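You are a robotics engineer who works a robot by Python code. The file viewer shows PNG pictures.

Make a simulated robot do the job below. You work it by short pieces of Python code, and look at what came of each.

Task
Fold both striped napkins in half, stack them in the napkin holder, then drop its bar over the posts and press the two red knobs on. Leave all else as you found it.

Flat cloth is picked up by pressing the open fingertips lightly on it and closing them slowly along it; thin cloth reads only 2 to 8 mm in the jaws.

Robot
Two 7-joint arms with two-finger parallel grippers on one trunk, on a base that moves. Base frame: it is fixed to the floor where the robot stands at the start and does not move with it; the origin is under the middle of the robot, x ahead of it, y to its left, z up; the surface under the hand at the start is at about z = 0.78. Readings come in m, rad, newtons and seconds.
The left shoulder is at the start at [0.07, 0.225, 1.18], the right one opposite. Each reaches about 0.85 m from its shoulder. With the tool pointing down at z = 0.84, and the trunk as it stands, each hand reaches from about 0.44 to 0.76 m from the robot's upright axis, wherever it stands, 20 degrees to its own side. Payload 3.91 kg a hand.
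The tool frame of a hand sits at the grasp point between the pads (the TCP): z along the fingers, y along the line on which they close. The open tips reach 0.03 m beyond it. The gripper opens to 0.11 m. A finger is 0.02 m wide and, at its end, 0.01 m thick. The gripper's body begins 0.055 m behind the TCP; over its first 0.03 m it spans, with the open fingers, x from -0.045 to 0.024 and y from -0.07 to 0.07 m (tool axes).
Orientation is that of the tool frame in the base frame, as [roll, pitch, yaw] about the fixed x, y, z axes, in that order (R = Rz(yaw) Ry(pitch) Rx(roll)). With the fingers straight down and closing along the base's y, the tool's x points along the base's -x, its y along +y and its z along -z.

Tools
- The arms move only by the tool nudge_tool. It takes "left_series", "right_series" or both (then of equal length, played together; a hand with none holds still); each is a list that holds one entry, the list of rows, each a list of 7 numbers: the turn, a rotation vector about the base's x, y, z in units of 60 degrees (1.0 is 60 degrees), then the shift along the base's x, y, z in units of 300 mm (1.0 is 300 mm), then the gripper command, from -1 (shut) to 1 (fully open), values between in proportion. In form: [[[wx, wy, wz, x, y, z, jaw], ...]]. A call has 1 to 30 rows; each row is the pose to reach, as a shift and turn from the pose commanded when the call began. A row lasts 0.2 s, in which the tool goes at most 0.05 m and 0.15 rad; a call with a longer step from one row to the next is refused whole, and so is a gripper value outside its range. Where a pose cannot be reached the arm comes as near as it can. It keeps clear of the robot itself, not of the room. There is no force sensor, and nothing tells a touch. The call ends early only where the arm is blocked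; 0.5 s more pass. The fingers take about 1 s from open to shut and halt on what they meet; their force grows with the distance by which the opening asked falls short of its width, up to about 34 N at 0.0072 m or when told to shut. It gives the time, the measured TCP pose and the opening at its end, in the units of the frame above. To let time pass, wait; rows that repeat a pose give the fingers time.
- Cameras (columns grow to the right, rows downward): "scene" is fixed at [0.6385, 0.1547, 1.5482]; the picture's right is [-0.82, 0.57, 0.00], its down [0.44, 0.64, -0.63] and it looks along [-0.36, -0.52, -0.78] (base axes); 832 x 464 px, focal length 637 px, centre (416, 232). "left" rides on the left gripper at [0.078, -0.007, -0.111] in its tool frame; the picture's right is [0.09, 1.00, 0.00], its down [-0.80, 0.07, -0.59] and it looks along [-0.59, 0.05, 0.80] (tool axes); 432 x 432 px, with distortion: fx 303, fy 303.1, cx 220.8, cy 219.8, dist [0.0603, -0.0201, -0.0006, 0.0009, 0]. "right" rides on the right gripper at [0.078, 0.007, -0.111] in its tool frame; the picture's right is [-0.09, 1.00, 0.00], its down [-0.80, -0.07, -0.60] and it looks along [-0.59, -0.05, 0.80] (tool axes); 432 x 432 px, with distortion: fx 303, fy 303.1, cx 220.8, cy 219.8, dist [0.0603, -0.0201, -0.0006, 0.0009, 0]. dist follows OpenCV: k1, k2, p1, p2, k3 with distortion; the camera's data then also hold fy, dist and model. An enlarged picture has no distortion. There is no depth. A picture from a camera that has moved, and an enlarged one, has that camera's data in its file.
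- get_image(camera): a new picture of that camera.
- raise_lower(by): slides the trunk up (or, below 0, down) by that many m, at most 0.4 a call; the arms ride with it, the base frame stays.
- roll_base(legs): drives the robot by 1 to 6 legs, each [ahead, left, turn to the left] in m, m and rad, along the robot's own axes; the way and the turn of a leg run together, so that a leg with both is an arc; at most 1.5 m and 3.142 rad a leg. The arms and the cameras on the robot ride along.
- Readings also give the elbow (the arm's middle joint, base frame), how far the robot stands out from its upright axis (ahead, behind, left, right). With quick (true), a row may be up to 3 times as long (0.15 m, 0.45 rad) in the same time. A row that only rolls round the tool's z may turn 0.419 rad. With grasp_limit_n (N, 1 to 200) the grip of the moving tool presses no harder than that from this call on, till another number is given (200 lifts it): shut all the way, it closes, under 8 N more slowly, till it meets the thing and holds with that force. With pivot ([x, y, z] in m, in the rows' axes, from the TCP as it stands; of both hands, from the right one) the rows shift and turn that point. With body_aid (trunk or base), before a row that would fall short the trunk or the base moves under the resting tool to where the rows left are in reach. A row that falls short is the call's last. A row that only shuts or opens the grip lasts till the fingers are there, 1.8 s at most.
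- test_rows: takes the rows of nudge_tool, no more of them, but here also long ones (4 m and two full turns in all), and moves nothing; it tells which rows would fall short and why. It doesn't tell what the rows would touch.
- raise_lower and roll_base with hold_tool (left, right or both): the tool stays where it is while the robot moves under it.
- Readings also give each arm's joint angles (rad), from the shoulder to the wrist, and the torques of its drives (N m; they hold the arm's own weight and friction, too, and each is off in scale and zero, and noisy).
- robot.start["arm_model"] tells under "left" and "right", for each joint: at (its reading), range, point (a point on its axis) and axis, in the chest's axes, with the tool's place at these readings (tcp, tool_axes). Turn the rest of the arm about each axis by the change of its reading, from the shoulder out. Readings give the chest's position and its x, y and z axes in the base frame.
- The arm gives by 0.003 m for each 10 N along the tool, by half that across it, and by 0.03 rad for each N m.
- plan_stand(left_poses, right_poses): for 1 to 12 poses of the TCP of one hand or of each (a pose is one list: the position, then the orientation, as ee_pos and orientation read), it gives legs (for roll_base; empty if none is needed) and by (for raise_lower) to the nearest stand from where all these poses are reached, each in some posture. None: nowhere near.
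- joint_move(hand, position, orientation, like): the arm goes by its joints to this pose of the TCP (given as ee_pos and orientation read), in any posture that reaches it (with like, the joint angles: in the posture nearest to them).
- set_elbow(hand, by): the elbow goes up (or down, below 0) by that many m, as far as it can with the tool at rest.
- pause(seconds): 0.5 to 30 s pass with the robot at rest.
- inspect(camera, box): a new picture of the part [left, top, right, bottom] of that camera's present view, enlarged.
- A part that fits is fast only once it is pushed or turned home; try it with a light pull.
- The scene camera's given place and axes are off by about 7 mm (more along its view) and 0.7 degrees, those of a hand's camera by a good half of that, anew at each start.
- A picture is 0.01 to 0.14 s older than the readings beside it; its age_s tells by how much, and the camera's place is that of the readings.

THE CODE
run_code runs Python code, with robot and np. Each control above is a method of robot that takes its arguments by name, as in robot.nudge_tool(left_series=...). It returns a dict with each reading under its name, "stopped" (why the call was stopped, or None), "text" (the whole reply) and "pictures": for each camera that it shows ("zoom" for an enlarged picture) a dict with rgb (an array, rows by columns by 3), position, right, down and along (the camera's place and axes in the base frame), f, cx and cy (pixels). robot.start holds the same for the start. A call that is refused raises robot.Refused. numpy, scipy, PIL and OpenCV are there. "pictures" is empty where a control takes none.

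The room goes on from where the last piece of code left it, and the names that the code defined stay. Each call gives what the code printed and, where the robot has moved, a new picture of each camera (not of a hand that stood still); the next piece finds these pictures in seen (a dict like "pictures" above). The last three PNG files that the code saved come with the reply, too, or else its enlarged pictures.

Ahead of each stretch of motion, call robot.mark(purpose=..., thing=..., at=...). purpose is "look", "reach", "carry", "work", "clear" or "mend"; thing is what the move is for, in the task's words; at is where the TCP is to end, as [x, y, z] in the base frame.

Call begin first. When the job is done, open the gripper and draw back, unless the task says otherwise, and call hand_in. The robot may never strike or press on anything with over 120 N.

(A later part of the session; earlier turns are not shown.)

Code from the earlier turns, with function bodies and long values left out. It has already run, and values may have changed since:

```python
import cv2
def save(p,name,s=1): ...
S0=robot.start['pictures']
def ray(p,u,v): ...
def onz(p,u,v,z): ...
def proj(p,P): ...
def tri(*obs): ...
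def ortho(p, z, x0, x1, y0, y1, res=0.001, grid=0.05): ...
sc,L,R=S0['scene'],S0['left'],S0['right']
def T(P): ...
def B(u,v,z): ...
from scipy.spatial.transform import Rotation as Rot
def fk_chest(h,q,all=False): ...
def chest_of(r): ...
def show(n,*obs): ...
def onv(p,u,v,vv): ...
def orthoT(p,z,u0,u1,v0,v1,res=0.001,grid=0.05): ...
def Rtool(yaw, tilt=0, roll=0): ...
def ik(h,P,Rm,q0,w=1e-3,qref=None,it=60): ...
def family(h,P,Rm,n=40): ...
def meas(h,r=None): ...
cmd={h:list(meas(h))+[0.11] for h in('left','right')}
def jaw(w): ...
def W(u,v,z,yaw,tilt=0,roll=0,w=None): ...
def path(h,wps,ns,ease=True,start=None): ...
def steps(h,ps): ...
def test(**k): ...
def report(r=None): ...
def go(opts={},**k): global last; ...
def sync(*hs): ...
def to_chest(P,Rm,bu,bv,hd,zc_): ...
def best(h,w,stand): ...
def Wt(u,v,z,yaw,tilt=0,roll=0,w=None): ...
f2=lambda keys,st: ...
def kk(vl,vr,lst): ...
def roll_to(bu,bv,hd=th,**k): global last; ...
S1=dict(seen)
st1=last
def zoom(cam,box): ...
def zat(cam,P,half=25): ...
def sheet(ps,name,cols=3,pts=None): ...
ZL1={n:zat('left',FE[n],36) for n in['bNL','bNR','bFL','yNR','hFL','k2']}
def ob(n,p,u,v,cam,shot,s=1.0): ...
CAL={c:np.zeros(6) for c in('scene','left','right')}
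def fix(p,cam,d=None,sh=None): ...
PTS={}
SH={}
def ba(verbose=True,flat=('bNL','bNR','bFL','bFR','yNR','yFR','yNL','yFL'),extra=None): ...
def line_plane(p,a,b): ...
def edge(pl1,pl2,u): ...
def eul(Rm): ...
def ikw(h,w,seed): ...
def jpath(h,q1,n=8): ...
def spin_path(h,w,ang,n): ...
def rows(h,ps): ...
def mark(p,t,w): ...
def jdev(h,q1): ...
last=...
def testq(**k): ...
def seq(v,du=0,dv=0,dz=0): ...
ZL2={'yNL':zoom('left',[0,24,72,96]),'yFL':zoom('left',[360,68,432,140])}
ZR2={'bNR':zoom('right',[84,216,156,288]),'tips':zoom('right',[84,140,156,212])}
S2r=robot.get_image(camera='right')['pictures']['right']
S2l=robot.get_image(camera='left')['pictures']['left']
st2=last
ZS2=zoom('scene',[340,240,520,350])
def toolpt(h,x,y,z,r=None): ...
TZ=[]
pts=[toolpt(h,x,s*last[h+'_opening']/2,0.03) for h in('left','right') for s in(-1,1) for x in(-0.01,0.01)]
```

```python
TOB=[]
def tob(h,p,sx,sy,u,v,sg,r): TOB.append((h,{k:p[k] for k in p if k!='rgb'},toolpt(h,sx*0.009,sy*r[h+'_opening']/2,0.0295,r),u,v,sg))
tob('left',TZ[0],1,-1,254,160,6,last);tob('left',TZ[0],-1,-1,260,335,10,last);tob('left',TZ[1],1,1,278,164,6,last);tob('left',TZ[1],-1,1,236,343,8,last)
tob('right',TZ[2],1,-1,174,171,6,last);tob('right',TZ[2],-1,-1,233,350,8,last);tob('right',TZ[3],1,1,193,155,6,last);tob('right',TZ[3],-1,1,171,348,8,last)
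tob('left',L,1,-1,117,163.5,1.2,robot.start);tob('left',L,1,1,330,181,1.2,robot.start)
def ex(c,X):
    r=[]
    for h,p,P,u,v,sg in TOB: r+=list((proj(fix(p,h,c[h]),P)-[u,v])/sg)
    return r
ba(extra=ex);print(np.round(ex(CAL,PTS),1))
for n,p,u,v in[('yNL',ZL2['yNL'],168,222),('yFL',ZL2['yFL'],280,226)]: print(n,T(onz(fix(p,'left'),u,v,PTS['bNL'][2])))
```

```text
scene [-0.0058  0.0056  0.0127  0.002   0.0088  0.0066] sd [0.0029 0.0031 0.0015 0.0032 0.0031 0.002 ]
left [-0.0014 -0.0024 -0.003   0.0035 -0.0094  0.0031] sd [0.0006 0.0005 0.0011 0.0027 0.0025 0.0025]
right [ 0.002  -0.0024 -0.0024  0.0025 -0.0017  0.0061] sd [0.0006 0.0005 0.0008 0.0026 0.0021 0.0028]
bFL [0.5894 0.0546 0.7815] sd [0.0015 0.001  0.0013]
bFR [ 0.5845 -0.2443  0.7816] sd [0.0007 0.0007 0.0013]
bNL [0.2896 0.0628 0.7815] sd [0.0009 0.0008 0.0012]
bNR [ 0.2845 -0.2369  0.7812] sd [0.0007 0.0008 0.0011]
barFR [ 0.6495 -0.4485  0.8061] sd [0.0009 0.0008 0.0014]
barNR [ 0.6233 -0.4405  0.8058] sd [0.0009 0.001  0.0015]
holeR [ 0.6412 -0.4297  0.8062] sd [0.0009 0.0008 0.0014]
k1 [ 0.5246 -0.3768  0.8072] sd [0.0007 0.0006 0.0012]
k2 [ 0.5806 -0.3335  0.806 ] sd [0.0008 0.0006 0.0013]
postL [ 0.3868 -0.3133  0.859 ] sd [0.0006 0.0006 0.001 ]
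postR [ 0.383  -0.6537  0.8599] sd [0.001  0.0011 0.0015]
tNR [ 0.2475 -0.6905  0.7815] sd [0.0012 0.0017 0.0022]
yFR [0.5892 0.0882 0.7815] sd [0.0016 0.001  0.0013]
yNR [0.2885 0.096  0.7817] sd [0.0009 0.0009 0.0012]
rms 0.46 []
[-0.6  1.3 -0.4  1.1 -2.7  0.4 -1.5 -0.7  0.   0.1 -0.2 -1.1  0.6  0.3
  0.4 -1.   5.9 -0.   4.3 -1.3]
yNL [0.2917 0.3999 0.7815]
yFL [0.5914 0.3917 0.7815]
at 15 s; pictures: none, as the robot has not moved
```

```python
def camintool(h,p,r):
    P,Rm=meas(h,r);M=np.stack([p['right'],p['down'],p['along']],1)
    return Rm.T@(p['position']-P),(Rm.T@M)
for h,p,r in[('left',S0['left'],robot.start),('left',S1['left'],st1),('left',S2l,st2),('right',S0['right'],robot.start),('right',S1['right'],st1),('right',S2r,st2)]:
    a,M=camintool(h,p,r);print(h,a,M.T.ravel().round(4))
r=robot.get_image(camera='left');print({k:v for k,v in r.items() if k not in('pictures',)})
```

```text
left [ 0.0786 -0.0087 -0.1122] [ 0.0891  0.996   0.0008 -0.8008  0.072  -0.5947 -0.5925  0.0524  0.804 ]
left [ 0.0779 -0.0065 -0.1111] [ 0.0891  0.996  -0.0012 -0.801   0.0709 -0.5944 -0.5919  0.0539  0.8041]
left [ 0.0789 -0.0045 -0.1112] [ 0.0878  0.9961  0.0003 -0.8024  0.0709 -0.5924 -0.5903  0.0517  0.8056]
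right [ 0.0799  0.0065 -0.1119] [-0.0882  0.9962 -0.0005 -0.8015 -0.0714 -0.5937 -0.5914 -0.052   0.8047]
right [ 0.0794  0.0065 -0.1097] [-0.0904  0.9959  0.0005 -0.802  -0.0724 -0.593  -0.5905 -0.054   0.8052]
right [ 0.0781  0.0048 -0.112 ] [-0.0888  0.996   0.0013 -0.8003 -0.0705 -0.5955 -0.5929 -0.0538  0.8035]
{'stopped': None, 'text': 'taken', 'taken': ''}
at 15 s; pictures: none, as the robot has not moved
```

```python
def mount(h):
    s=1 if h=='left' else -1
    M=np.array([[s*0.089,0.996,0],[-0.8013,s*0.0714,-0.594],[-0.5917,s*0.053,0.8044]]).T
    u_,_,vt=np.linalg.svd(M);return np.array([0.0783,-s*0.0068,-0.1112]),u_@vt
def tcp_cam(h,p):
    a,Mt=mount(h);M=np.stack([p['right'],p['down'],p['along']],1);u_,_,vt=np.linalg.svd(M);Rm=(u_@vt)@Mt.T
    return np.array(p['position'])-Rm@a,Rm
for h,p in[('left',S0['left']),('left',S1['left']),('left',S2l),('right',S0['right']),('right',S1['right']),('right',S2r)]:
    P,Rm=tcp_cam(h,p);print(h,P,T(P),Rot.from_matrix(Rm).as_euler('xyz'))
print(SH)
TOB=[]
def tob(h,p,sx,sy,u,v,sg,w):
    P,Rm=tcp_cam(h,p);TOB.append((h,{k:p[k] for k in p if k!='rgb'},P+Rm@[sx*0.009,sy*w/2,0.0295],u,v,sg))
tob('left',TZ[0],1,-1,254,160,6,.06);tob('left',TZ[0],-1,-1,260,335,10,.06);tob('left',TZ[1],1,1,278,164,6,.06);tob('left',TZ[1],-1,1,236,343,8,.06)
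tob('right',TZ[2],1,-1,174,171,6,.11);tob('right',TZ[2],-1,-1,233,350,8,.11);tob('right',TZ[3],1,1,193,155,6,.11);tob('right',TZ[3],-1,1,171,348,8,.11)
tob('left',L,1,-1,117,163.5,1.2,.11);tob('left',L,1,1,330,181,1.2,.11)
ba(extra=ex);print(np.round(ex(CAL,PTS),1))
for n,p,u,v in[('yNL',ZL2['yNL'],168,222),('yFL',ZL2['yFL'],280,226)]: print(n,T(onz(fix(p,'left'),u,v,PTS['bNL'][2])))
```

```text
left [ 0.3714 -0.0596  1.0111] [0.3761 0.0071 1.0111] [ 3.1408 -0.0001  3.1411]
left [ 0.2718 -0.0245  1.1601] [0.2719 0.024  1.1601] [ 3.1388 -0.0026  2.9641]
left [0.5033 0.289  0.9304] [0.4442 0.3736 0.9304] [-3.1404  0.0061  1.3918]
right [ 0.3619 -0.4953  0.9958] [ 0.4438 -0.4233  0.9958] [ 3.1404 -0.0013 -3.1415]
right [ 0.1853 -0.4536  1.1443] [ 0.2627 -0.4136  1.1443] [ 3.1383 -0.0024  2.9626]
right [ 0.3978 -0.1533  0.9356] [ 0.4187 -0.0804  0.9356] [-3.1367  0.0026  1.3962]
{'l0': array([ 0.0002, -0.0002, -0.0003,  0.0006,  0.0005,  0.0002]), 'l1': array([-0.0002, -0.0001,  0.0001, -0.0002, -0.0008,  0.0001]), 'r0': array([-0.0003,  0.0004,  0.0001, -0.0009, -0.0007,  0.0002]), 'r1': array([ 0.0002, -0.    , -0.    ,  0.0004,  0.0006, -0.0001]), 'r2': array([-0.0001, -0.0001, -0.    ,  0.0003, -0.0003,  0.0001])}
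scene [-0.0058  0.0054  0.0116  0.0023  0.0089  0.0052] sd [0.0029 0.003  0.0013 0.0032 0.003  0.002 ]
left [ 0.0004 -0.0024 -0.0027  0.0054 -0.0121  0.0008] sd [0.0005 0.0005 0.0008 0.0028 0.0024 0.0024]
right [-0.0008 -0.0009 -0.0029  0.0056  0.003   0.0063] sd [0.0006 0.0006 0.0008 0.0026 0.0021 0.0027]
bFL [0.5879 0.0547 0.7815] sd [0.0015 0.0009 0.0013]
bFR [ 0.5844 -0.2442  0.7815] sd [0.0007 0.0006 0.0013]
bNL [0.2887 0.0628 0.7814] sd [0.0009 0.0008 0.0012]
bNR [ 0.2839 -0.2372  0.7812] sd [0.0007 0.0008 0.001 ]
barFR [ 0.6498 -0.449   0.8056] sd [0.0009 0.0008 0.0014]
barNR [ 0.6236 -0.441   0.8053] sd [0.0009 0.001  0.0015]
holeR [ 0.6415 -0.4302  0.8058] sd [0.0009 0.0008 0.0014]
k1 [ 0.5247 -0.3774  0.8069] sd [0.0007 0.0006 0.0012]
k2 [ 0.5807 -0.3338  0.8058] sd [0.0007 0.0006 0.0013]
postL [ 0.3865 -0.3139  0.8588] sd [0.0006 0.0006 0.001 ]
postR [ 0.3832 -0.6547  0.8598] sd [0.001  0.0011 0.0015]
tNR [ 0.2476 -0.6913  0.7817] sd [0.0012 0.0016 0.0022]
yFR [0.5876 0.0882 0.7815] sd [0.0016 0.001  0.0013]
yNR [0.2876 0.0961 0.7816] sd [0.0009 0.0008 0.0012]
rms 0.45 []
[ 1.2  0.6  0.6  0.7 -1.1 -0.1 -0.4 -0.9 -0.4  0.4 -0.6 -0.8  0.3  0.5
  0.1 -0.9  0.   0.6 -0.2 -0.2]
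yNL [0.2924 0.4003 0.7814]
yFL [0.5917 0.3925 0.7814]
at 15 s; pictures: none, as the robot has not moved
```

```python
HP={}
def campose(h):
    HP[h]=robot.get_image(camera=h)['pictures'][h];return tcp_cam(h,HP[h])
def sync(*hs):
    for h in hs or('left','right'):
        p,Rm=campose(h);cmd[h][0]=p;cmd[h][1]=Rm
def report(r=None):
    r=r or last
    print('t',r['time_s'],'stopped',r['stopped'],'chest',T(np.array(r['chest position'])))
    for h in('left','right'):
        p,Rm=campose(h)
        print(h,'TCP',T(p),'tip',T(p+0.03*Rm[:,2]),'err mm',(T(p-cmd[h][0])*1000).round(1),'rot err',T(Rot.from_matrix(Rm@cmd[h][1].T).as_rotvec()).round(3),'open',r[h+'_opening'],'\n   q',r[h+'_joint angles'],'elbow',T(np.array(r[h+'_elbow'])).round(2),'tau',r[h+'_joint torques'])
mark('reach','yellow striped napkin',Wt(0.4376,0.111,0.7815,-90))
roll_to(-0.10,0.22,hold_tool='left');sync()
pl=path('left',[Wt(0.442,0.372,0.792,-90,w=0.06)],[8])
pr=path('right',[Wt(0.432,0.10,0.86,-90,w=0.07),Wt(0.4376,0.111,0.792,-90,w=0.06)],[4,4])
print(testq(left=pl,right=pr),steps('left',pl),steps('right',pr))
```

```text
leg [-0.0008  0.1376  0.    ]
t 18.7 stopped None chest [-0.0945  0.2204  1.3296]
left TCP [0.4441 0.3719 0.9312] tip [0.4441 0.3717 0.9012] err mm [0.1 1.9 1.2] rot err [-0.007  0.001 -0.001] open 0.0603 
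   q [1.463, 0.457, -1.854, 1.281, -1.222, 0.002, 0.838] elbow [0.24 0.56 1.3 ] tau [16.56, -0.91, 6.8, -0.6, 0.03, 0.06, -0.06]
right TCP [0.4186 0.0566 0.936 ] tip [0.4185 0.0565 0.906 ] err mm [ -1.4 136.6   1. ] rot err [-0.004  0.005  0.005] open 0.1098 
   q [0.284, -0.131, 0.04, 1.555, -0.485, -1.869, 2.033] elbow [0.07 0.03 1.05] tau [11.76, -1.32, -0.89, 8.3, 0.01, -0.03, 0.02]
['every row is in reach'] (np.float64(0.0201), 0.001) (np.float64(0.0229), 0.003)
at 19 s; pictures: scene, right
```

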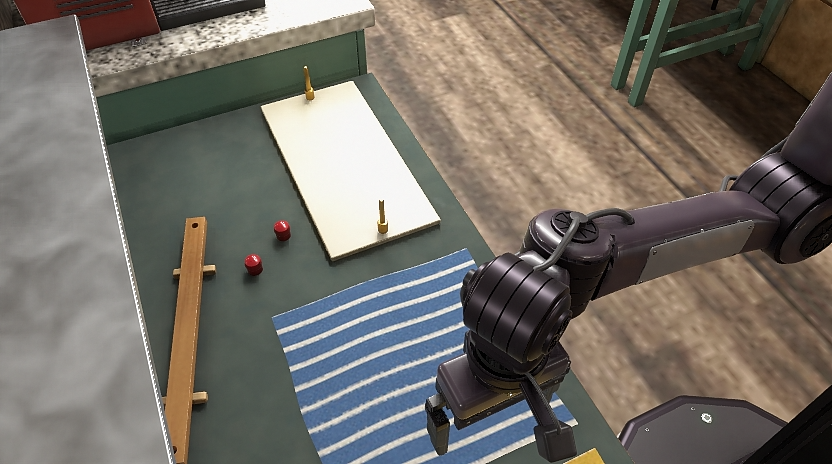

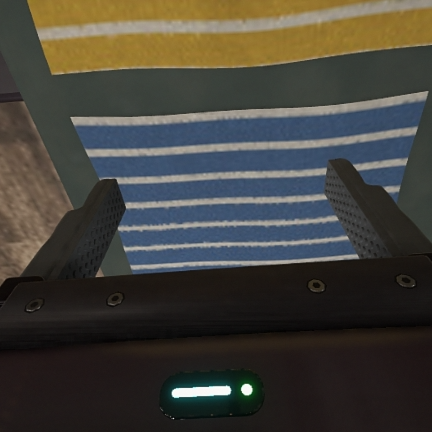

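```python
def corner(p,uv0,r=14):
    g=cv2.cvtColor(p['rgb'],cv2.COLOR_RGB2GRAY);c=np.array([[uv0]],np.float32)
    return cv2.cornerSubPix(g,c,(r,r),(-1,-1),(3,40,0.01))[0,0]+0.5
ZR3={n:zat('right',PTS[n],36) for n in['yNR','bNL','bFL']}
sheet([fix(p,'right') for p in ZR3.values()],'a.png',3,[PTS[n] for n in ZR3])
for n,p in ZR3.items():
    uv=proj(fix(p,'right'),PTS[n]);print(n,uv,corner(p,uv,20))
```

```text
yNR [223.316  249.2698] [219.6432 248.8871]
bNL [219.017 246.114] [214.8736 243.8433]
bFL [398.5476 239.4074] [406.048  223.9392]
at 19 s; pictures: a.png
```

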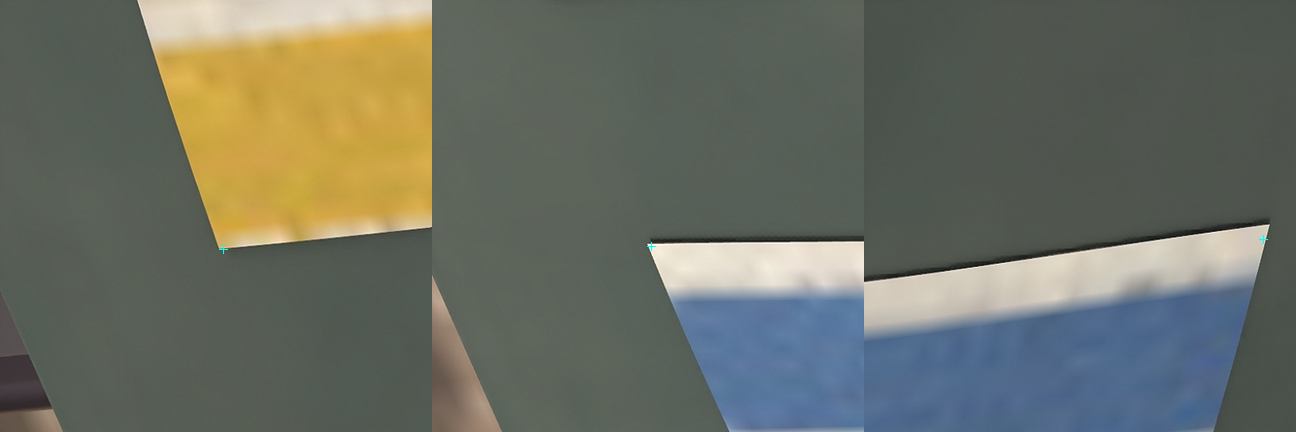

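```python
ob('yNR',ZR3['yNR'],219.6,248.9,'right','r3');ob('bNL',ZR3['bNL'],214.9,243.8,'right','r3');ob('bFL',ZR3['bFL'],406,224,'right','r3')
ba(extra=ex)
yNL=T(onz(fix(ZL2['yNL'],'left'),168,222,PTS['bNL'][2]));yFL=T(onz(fix(ZL2['yFL'],'left'),280,226,PTS['bNL'][2]));print(yNL,yFL)
uL=(yNL[0]+yFL[0])/2;uR=(T(PTS['yNR'])[0]+T(PTS['yFR'])[0])/2;print(uL,uR)
pl=path('left',[Wt(uL,0.372,0.791,-90,w=0.06)],[8])
pr=path('right',[Wt(0.432,0.10,0.86,-90,w=0.07),Wt(uR,0.112,0.791,-90,w=0.06)],[4,4])
go(left=pl,right=pr);
```

```text
scene [-0.0065  0.003   0.011  -0.0009  0.0096  0.0051] sd [0.0028 0.0022 0.0012 0.0024 0.003  0.0017]
left [ 0.0001 -0.0026 -0.003   0.004  -0.0101  0.0007] sd [0.0005 0.0005 0.0008 0.0021 0.002  0.0021]
right [-0.0008 -0.0009 -0.0027  0.0058  0.0033  0.009 ] sd [0.0005 0.0005 0.0007 0.0023 0.0019 0.0023]
bFL [0.5888 0.0559 0.7812] sd [0.0008 0.0006 0.001 ]
bFR [ 0.5849 -0.244   0.7815] sd [0.0005 0.0006 0.001 ]
bNL [0.2888 0.0634 0.7814] sd [0.0007 0.0006 0.0009]
bNR [ 0.2843 -0.2365  0.7813] sd [0.0005 0.0007 0.0008]
barFR [ 0.6502 -0.449   0.8049] sd [0.0008 0.0008 0.0012]
barNR [ 0.624  -0.4409  0.8047] sd [0.0008 0.0009 0.0013]
holeR [ 0.6419 -0.4301  0.8051] sd [0.0008 0.0007 0.0011]
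k1 [ 0.525  -0.3771  0.8065] sd [0.0006 0.0005 0.001 ]
k2 [ 0.5811 -0.3335  0.8055] sd [0.0006 0.0005 0.001 ]
postL [ 0.3869 -0.3135  0.8589] sd [0.0005 0.0006 0.0008]
postR [ 0.3833 -0.6548  0.8584] sd [0.0009 0.001  0.0012]
tNR [ 0.2474 -0.6914  0.7797] sd [0.001  0.0016 0.0019]
yFR [0.5882 0.0892 0.7814] sd [0.0011 0.0007 0.001 ]
yNR [0.2877 0.0964 0.7816] sd [0.0007 0.0006 0.0008]
rms 0.49 []
[0.2926 0.4001 0.7814] [0.5921 0.3925 0.7814]
0.4423487594397538 0.43795007796240176
t 21.6 stopped None chest [-0.0958  0.2196  1.33  ]
left TCP [0.4427 0.3712 0.8209] tip [0.4427 0.3712 0.7909] err mm [ 0.4 -0.8 -0.1] rot err [ 0.     0.001 -0.002] open 0.0603 
   q [1.257, 0.319, -1.918, 0.99, -1.037, -0.021, 0.719] elbow [0.24 0.52 1.24] tau [17.19, -0.6, 5.26, -0.31, -0.06, -0.03, 0.03]
right TCP [0.4363 0.1126 0.8206] tip [0.4364 0.1127 0.7906] err mm [-1.7  0.6 -0.4] rot err [ 0.002 -0.003 -0.004] open 0.0598 
   q [0.363, -0.052, -0.208, 1.14, -0.351, -1.492, 2.14] elbow [0.09 0.01 1.06] tau [13.24, -3.0, 0.65, 8.67, 0.03, 0.02, 0.05]
at 22 s; pictures: scene, right, left
```

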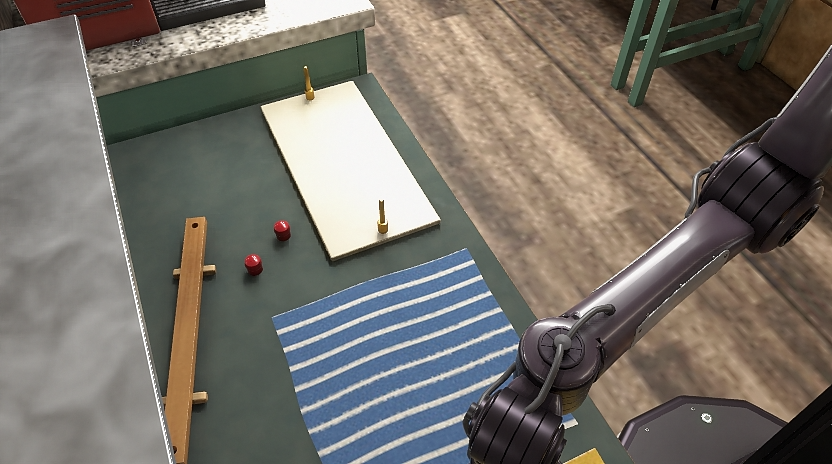

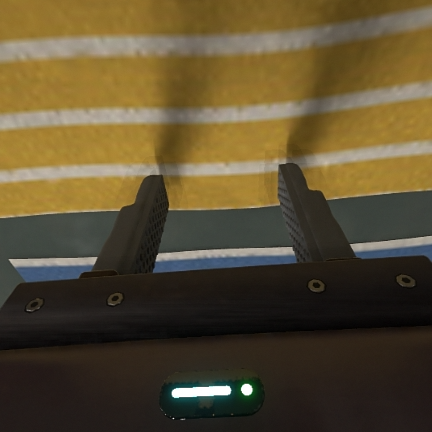

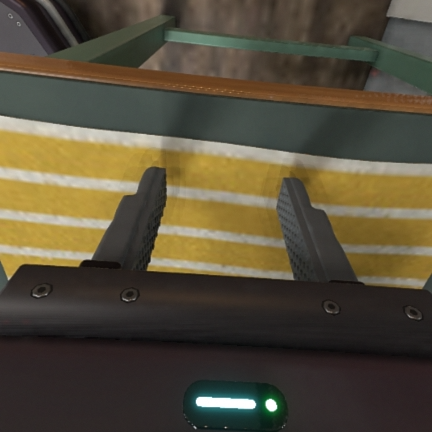

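```python
mark('reach','yellow striped napkin',Wt(uR,0.112,0.7795,-90))
pl=path('left',[Wt(uL,0.3725,0.7795,-90,w=0.06)],[4])
pr=path('right',[Wt(uR+0.001,0.1115,0.7795,-90,w=0.06)],[4])
go(left=pl,right=pr);
```

```text
t 22.7 stopped None chest [-0.0972  0.2195  1.3303]
left TCP [0.4416 0.3705 0.8114] tip [0.4416 0.3705 0.7814] err mm [-0.8 -2.   1.9] rot err [ 0. -0. -0.] open 0.0603 
   q [1.236, 0.302, -1.923, 0.953, -1.019, -0.019, 0.707] elbow [0.24 0.51 1.23] tau [14.35, -1.22, 4.46, -0.32, -0.09, 0.18, 0.01]
right TCP [0.4393 0.1116 0.8118] tip [0.4393 0.1117 0.7818] err mm [0.3 0.1 2.3] rot err [ 0.004 -0.002 -0.002] open 0.0601 
   q [0.38, -0.049, -0.215, 1.091, -0.34, -1.457, 2.131] elbow [0.1  0.01 1.06] tau [12.33, -2.23, 0.67, 7.1, 0.14, 0.25, 0.05]
at 23 s; pictures: scene, right, left
```

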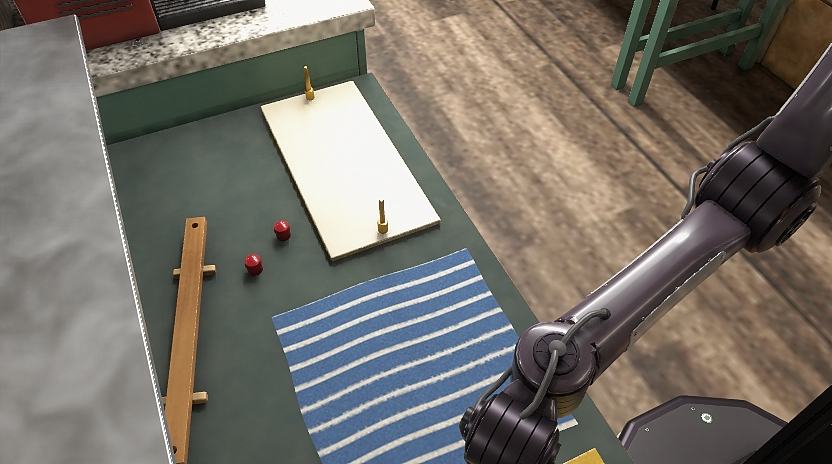

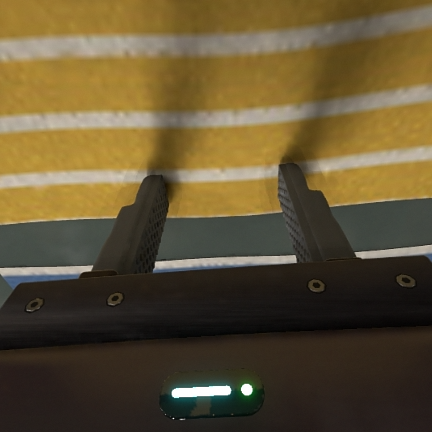

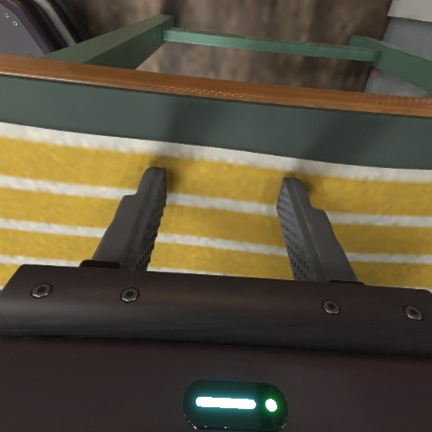

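```python
def grip(h,ws): return [(cmd[h][0],cmd[h][1],w) for w in ws]
mark('work','yellow striped napkin',cmd['right'][0])
ws=list(np.linspace(0.06,0,11)[1:])+[0]
go(left=grip('left',ws),right=grip('right',ws));
```

```text
t 28.1 stopped None chest [-0.0977  0.2192  1.3302]
left TCP [0.4416 0.3701 0.8109] tip [0.4415 0.37   0.7809] err mm [-0.8 -2.4  1.4] rot err [-0.001  0.003 -0.   ] open 0.0017 
   q [1.234, 0.302, -1.922, 0.949, -1.021, -0.016, 0.703] elbow [0.24 0.52 1.23] tau [15.99, -0.51, 4.63, -0.39, 0.26, -0.38, 0.02]
right TCP [0.4412 0.111  0.812 ] tip [0.4412 0.111  0.782 ] err mm [ 2.3 -0.5  2.5] rot err [-0.    -0.001  0.004] open 0.0019 
   q [0.387, -0.049, -0.218, 1.08, -0.339, -1.459, 2.126] elbow [0.1  0.01 1.06] tau [12.1, -2.15, 0.71, 7.25, 0.02, 0.08, 0.06]
at 28 s; pictures: scene, right, left
```

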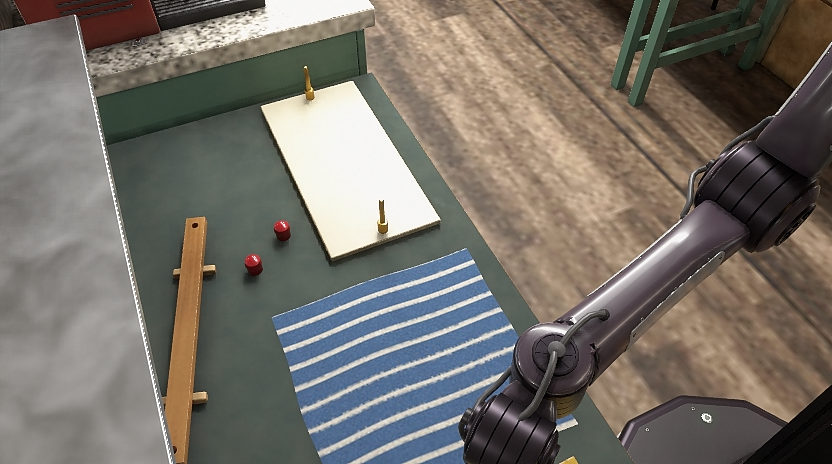

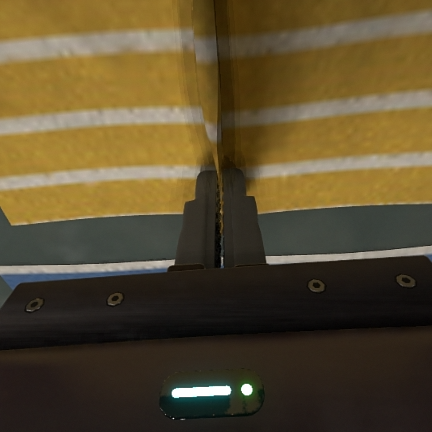

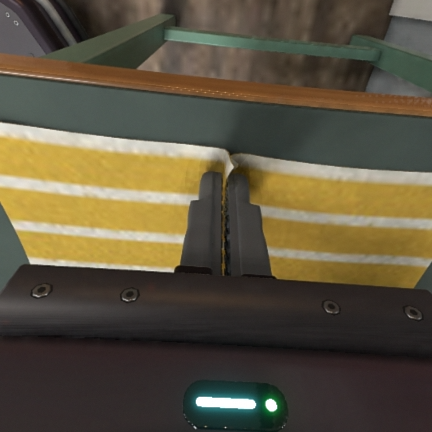

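```python
a=zoom('left',[170,130,290,250]);b=zoom('right',[140,60,300,220]);sheet([a,b],'a.png',2)
im=np.hstack([orthoT(fix(seen['left'],'left'),0.7815,0.24,0.64,0.25,0.45,0.0005),orthoT(fix(seen['right'],'right'),0.7815,0.24,0.64,0.0,0.25,0.0005)]);save(im,'b.png')
```

```text
at 28 s; pictures: a.png, b.png
```

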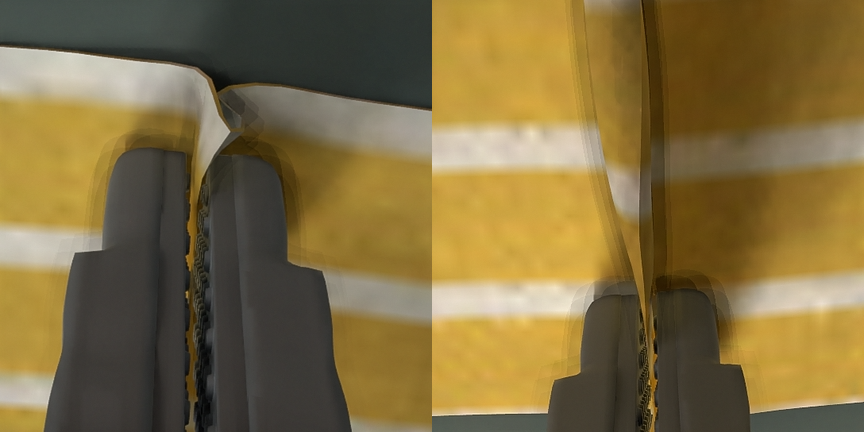

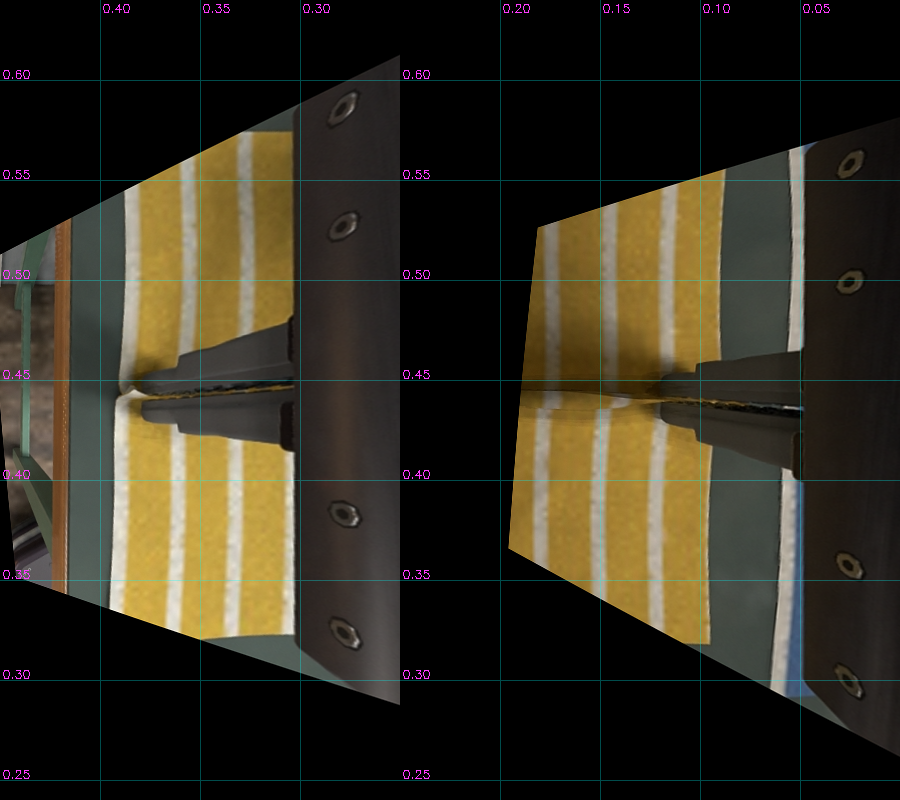

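```python
wl=Wt(0.425,0.3715,0.925,-90,w=0);wr=Wt(0.424,0.1115,0.925,-90,w=0)
mark('work','yellow striped napkin',wr)
pl=path('left',[Wt(0.442,0.3715,0.83,-90,w=0),wl],[5,8]);pr=path('right',[Wt(0.44,0.1115,0.83,-90,w=0),wr],[5,8])
print(testq(left=pl,right=pr))
go(left=pl,right=pr);
```

```text
['every row is in reach']
t 32.2 stopped None chest [-0.0946  0.2196  1.3305]
left TCP [0.4234 0.3694 0.9544] tip [0.4234 0.3694 0.9244] err mm [-1.6 -2.1 -0.6] rot err [-0.     0.     0.001] open 0.0017 
   q [1.499, 0.517, -1.827, 1.422, -1.272, -0.023, 0.913] elbow [0.24 0.58 1.31] tau [16.47, -1.06, 7.34, -0.13, -0.1, -0.16, 0.02]
right TCP [0.4237 0.1113 0.9557] tip [0.4236 0.1113 0.9257] err mm [-0.3 -0.2  0.7] rot err [-0.001  0.     0.004] open 0.0019 
   q [0.325, -0.103, -0.206, 1.55, -0.099, -1.885, 1.89] elbow [0.08 0.03 1.05] tau [12.18, -2.95, -0.15, 8.39, -0.02, 0.06, 0.08]
at 32 s; pictures: scene, right, left
```

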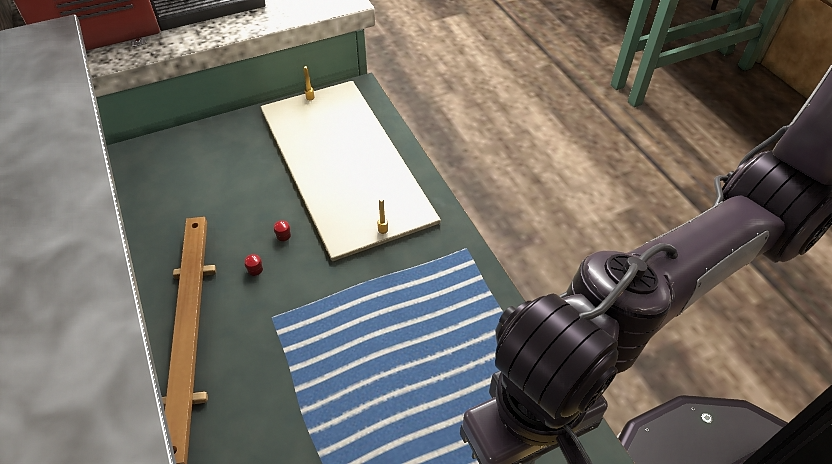

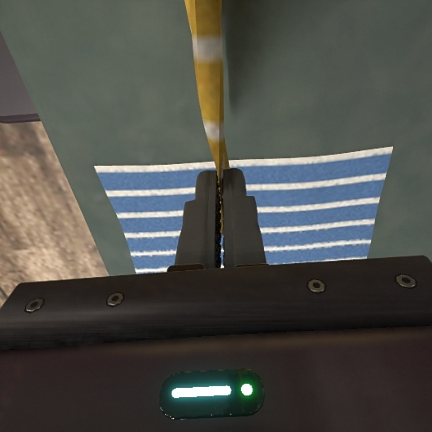

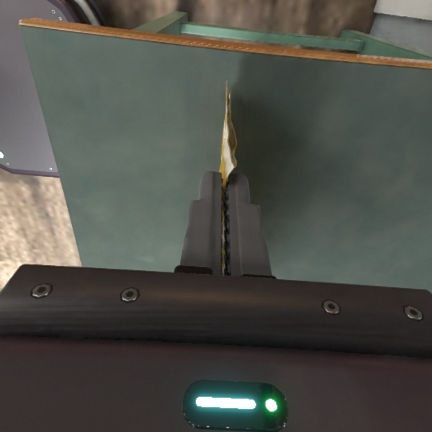

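```python
a=zoom('left',[170,70,290,190]);b=zoom('right',[120,0,320,200]);sheet([a,b],'a.png',2)
```

```text
at 33 s; pictures: a.png
```

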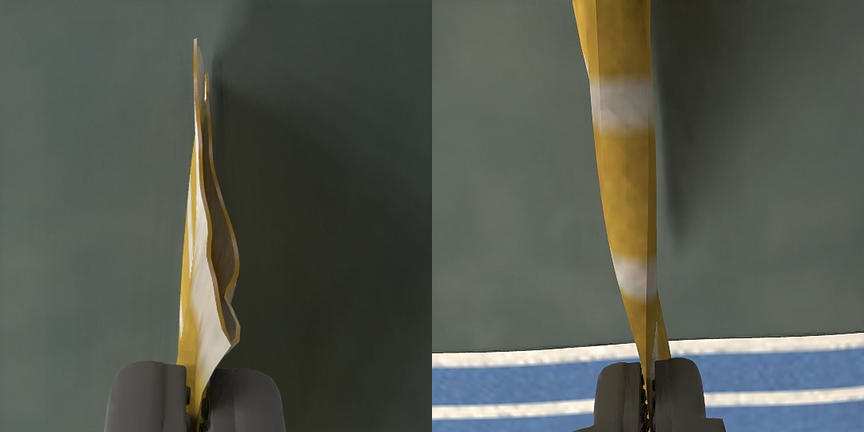

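```python
pL=fix(S1['left'],'left')
for uv in[(0,45),(431,83)]: pass
e1=[T(onz(fix(ZL1['bNL'],'left'),*uv,0.78)) for uv in[(0,52),(431,96)]];e2=[T(onz(fix(ZL1['bNR'],'left'),*uv,0.78)) for uv in[(0,50),(431,96)]]
e3=[T(onz(fix(seen['left'],'left'),*uv,0.78)) for uv in[(21,23),(50,150),(80,262)]]
print(np.array(e1),np.array(e2),np.array(e3),T(PTS['tNR']))
def uedge(v): return 0.2528+0.0072*v
def laypath(v,tilt=52):
    ue=uedge(v)
    return [Wt(0.385,v,0.90,-90,8),Wt(0.32,v,0.845,-90,30),Wt(ue-0.002,v,0.7865,-90,tilt)]
for tilt in(45,52,60):
    print(tilt,testq(left=path('left',laypath(0.3715,tilt)+[Wt(0.215,0.3715,0.815,-90,tilt)],[5,5,8,3]),right=path('right',laypath(0.1115,tilt)+[Wt(0.215,0.1115,0.815,-90,tilt)],[5,5,8,3])))
```

```text
[[0.254  0.0042 0.78  ]
 [0.2547 0.1077 0.78  ]] [[ 0.2509 -0.2791  0.78  ]
 [ 0.2519 -0.1843  0.78  ]] [[0.2605 0.4176 0.78  ]
 [0.2555 0.3126 0.78  ]
 [0.2554 0.1584 0.78  ]] [ 0.2474 -0.6914  0.7797]
45 ['every row is in reach']
52 ['every row is in reach']
60 ['left hand would fall short: row 16 (row 16: joint 3, 5 at its end (1 is at the shoulder); short by 0.004 m and 0.017 rad; another posture of the arm reaches the last pose; with body_aid the robot looks for a place from which the rows are in reach)']
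at 33 s; pictures: scene
```

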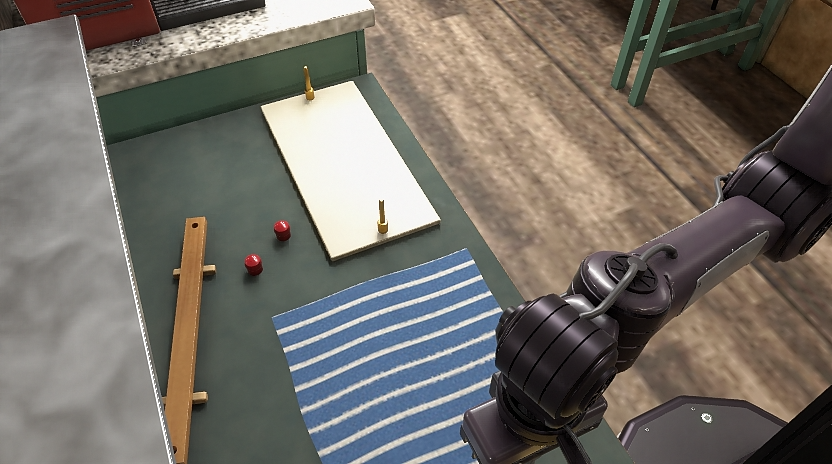

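```python
def uedge(v): return 0.2515+0.0085*v
def laypath(v,tilt=50):
    return [Wt(0.385,v,0.90,-90,8),Wt(0.32,v,0.845,-90,28),Wt(uedge(v)+0.003,v,0.7875,-90,tilt)]
pl=path('left',laypath(0.372),[5,5,8]);pr=path('right',laypath(0.1115),[5,5,8])
print(testq(left=pl,right=pr),steps('left',pl))
mark('work','yellow striped napkin',pr[-1])
go(left=pl,right=pr);
```

```text
['every row is in reach'] (np.float64(0.0214), 0.08)
t 37.2 stopped None chest [-0.0983  0.2201  1.3295]
left TCP [0.2333 0.3701 0.8087] tip [0.2562 0.3701 0.7893] err mm [-1.4 -1.9  1.9] rot err [ 0.001  0.003 -0.002] open 0.0016 
   q [0.857, 0.534, -2.541, 1.759, 1.319, -1.114, -0.391] elbow [0.16 0.59 1.14] tau [7.05, 0.42, 2.76, 4.7, 0.87, 0.39, -0.04]
right TCP [0.2354 0.1097 0.8088] tip [0.2586 0.1098 0.7898] err mm [ 3.  -1.8  2. ] rot err [ 0.002 -0.012  0.003] open 0.0019 
   q [0.035, 0.614, -1.459, 1.747, 1.093, -0.654, 2.143] elbow [-0.02 -0.16  1.07] tau [-0.25, 2.19, -0.27, 5.66, -0.37, -0.5, 0.17]
at 37 s; pictures: scene, right, left
```

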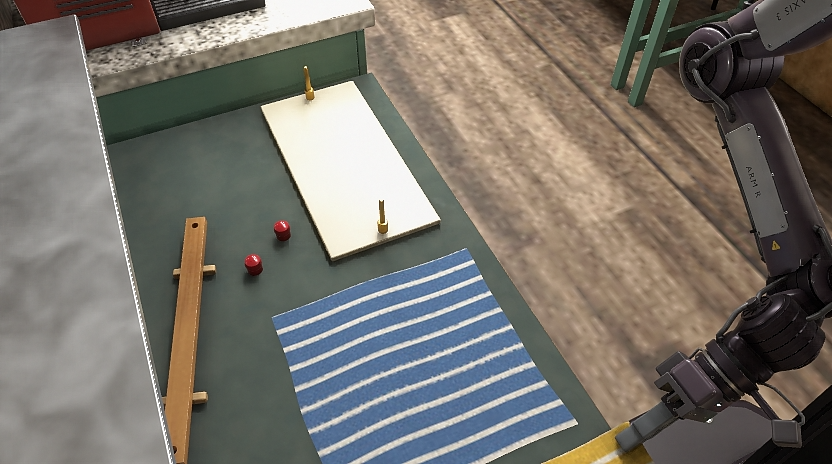

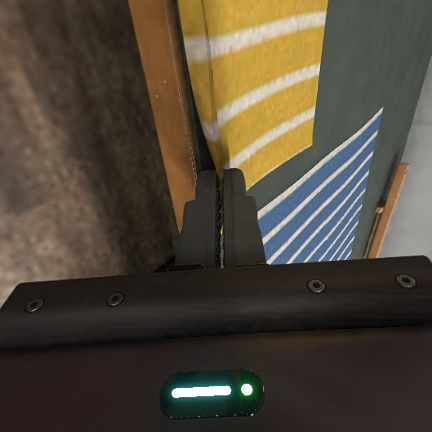

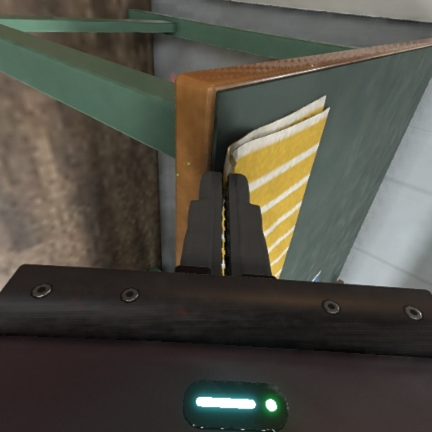

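```python
a=zoom('left',[170,60,350,240]);b=zoom('right',[140,20,360,240]);c_=zoom('right',[290,40,432,280]);d_=zoom('left',[232,20,432,300]);sheet([a,b,c_,d_],'a.png',2)
im=np.hstack([orthoT(fix(seen['left'],'left'),0.783,0.2,0.45,0.2,0.45,0.0005),orthoT(fix(seen['right'],'right'),0.783,0.2,0.45,0.0,0.25,0.0005)]);save(im,'b.png')
save(zoom('scene',[540,390,680,464]),'c.png')
```

```text
at 37 s; pictures: a.png, b.png, c.png
```

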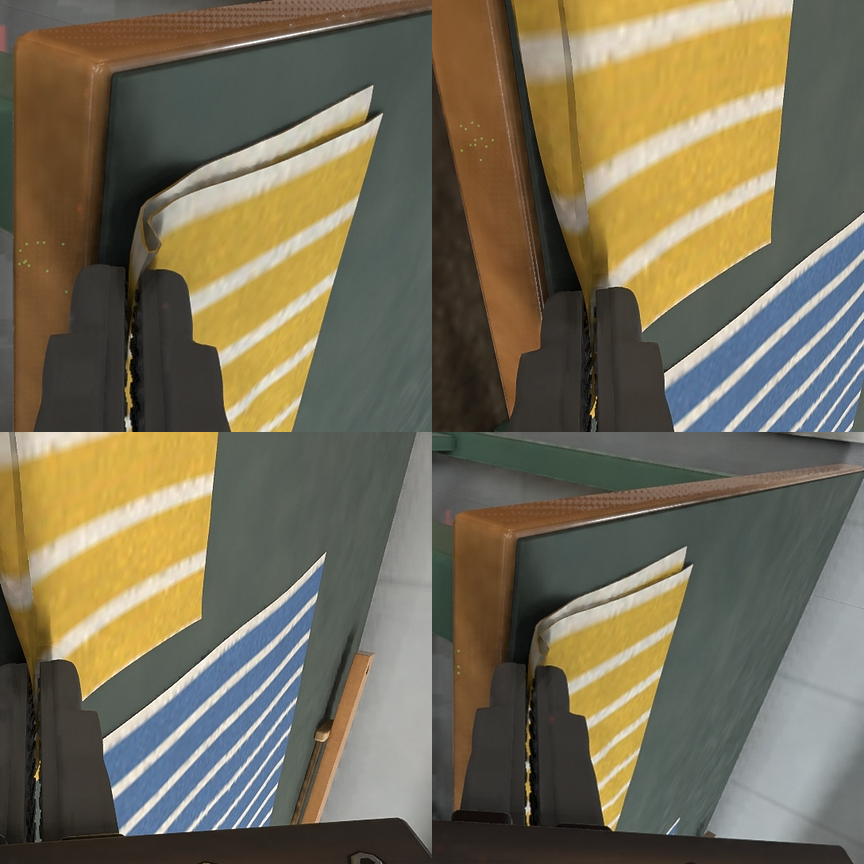

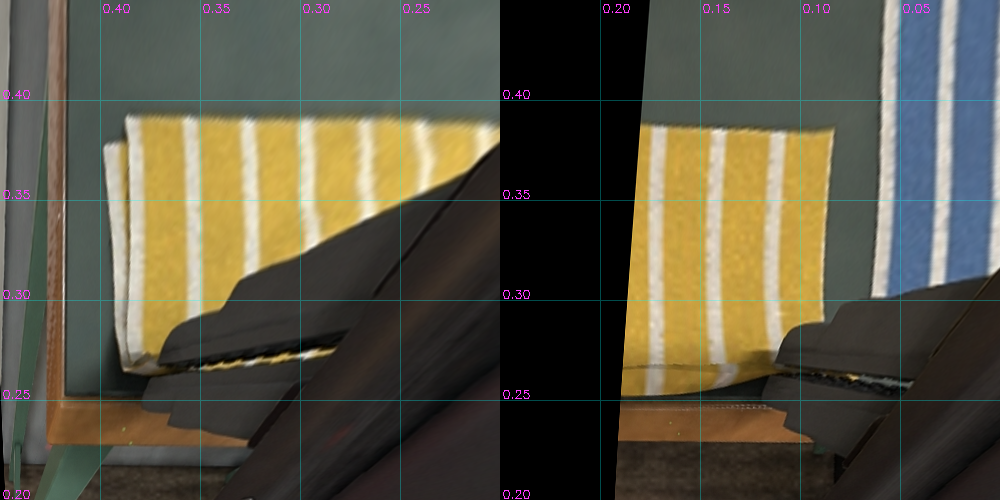

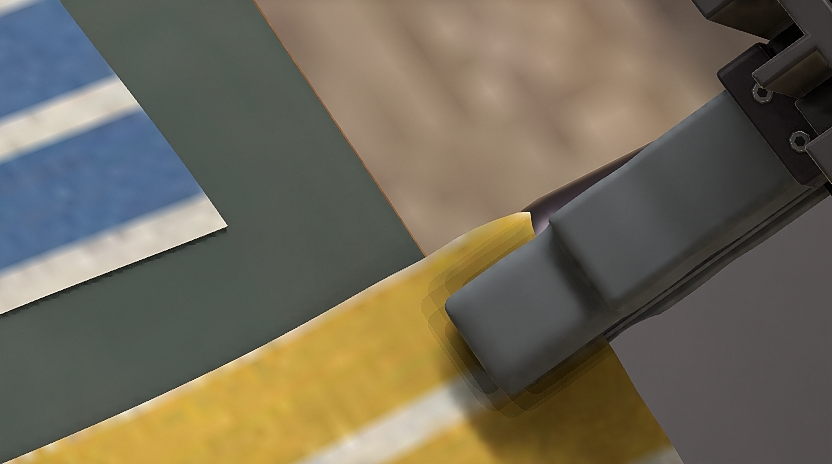

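```python
def relpath(h,v):
    u=uedge(v)+0.003
    return path(h,[Wt(u,v,0.7875,-90,50,w=0.02),Wt(u-0.006,v,0.786,-90,50,w=0.045),Wt(u-0.045,v,0.79,-90,48,w=0.06)],[2,3,4])
pl=relpath('left',0.372);pr=relpath('right',0.1115);print(testq(left=pl,right=pr))
mark('clear','yellow striped napkin',pr[-1])
go(left=pl,right=pr);
```

```text
['every row is in reach']
t 41.0 stopped None chest [-0.0993  0.2194  1.3305]
left TCP [0.1894 0.3706 0.8097] tip [0.2117 0.3705 0.7896] err mm [-1.  -1.4 -0.4] rot err [ 0.     0.001 -0.002] open 0.0598 
   q [0.611, 0.634, -2.337, 1.803, 1.447, -0.967, -0.677] elbow [0.1  0.61 1.12] tau [4.98, 2.37, 1.31, 5.68, 0.66, 0.64, 0.04]
right TCP [0.1879 0.1102 0.8088] tip [0.2102 0.1103 0.7887] err mm [-0.2 -1.3 -1.3] rot err [-0.    -0.     0.004] open 0.06 
   q [-0.033, 0.63, -1.504, 1.803, 1.187, -0.646, 2.079] elbow [-0.04 -0.17  1.07] tau [1.72, 1.82, 0.95, 7.16, 0.71, 0.67, 0.09]
at 41 s; pictures: scene, right, left
```

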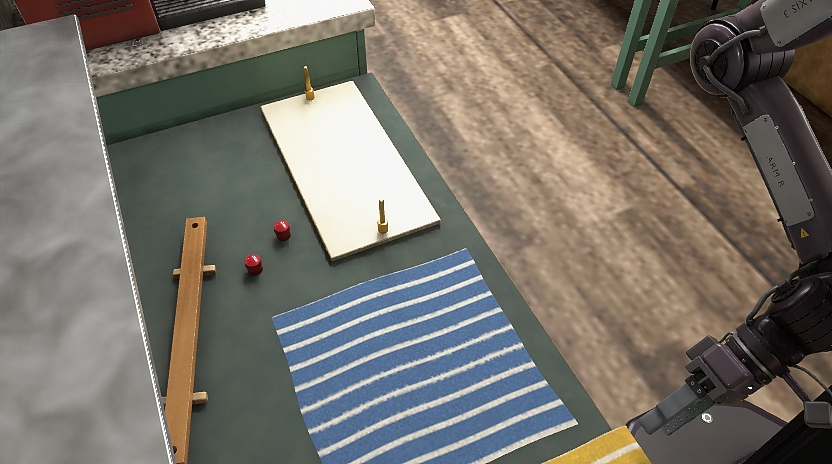

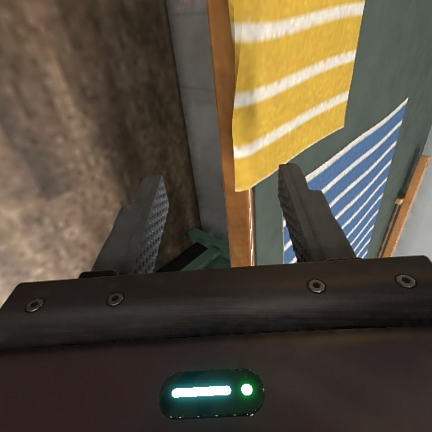

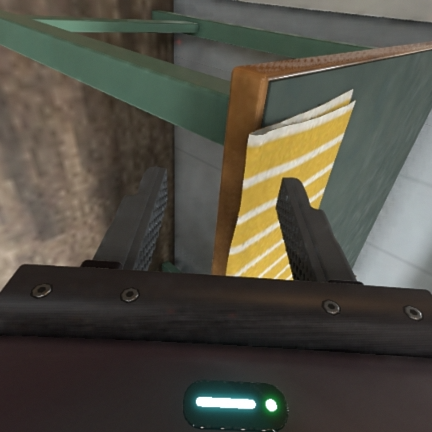

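```python
a=zoom('left',[200,60,370,230]);b=zoom('right',[190,70,360,240]);sheet([a,b],'a.png',2)
c_=zoom('scene',[560,400,680,464]);save(c_,'c.png');SY=dict(seen)
pl_=fix(seen['left'],'left');pr_=fix(seen['right'],'right')
print(T(onv(pl_,245,135,0.392)),T(onv(pr_,236,191,0.089)),T(onv(pr_,233,100,0.15)),T(onv(pl_,226,275,0.29)))
print(tri((fix(seen['scene'],'scene'),625,426),(pr_,236,191)))
```

```text
[0.235  0.392  0.7822] [0.2363 0.089  0.7758] [0.2246 0.15   0.7883] [0.2272 0.29   0.7875]
(array([0.248 , 0.0457, 0.7761]), [0.0003, 0.0003])
at 41 s; pictures: a.png, c.png
```

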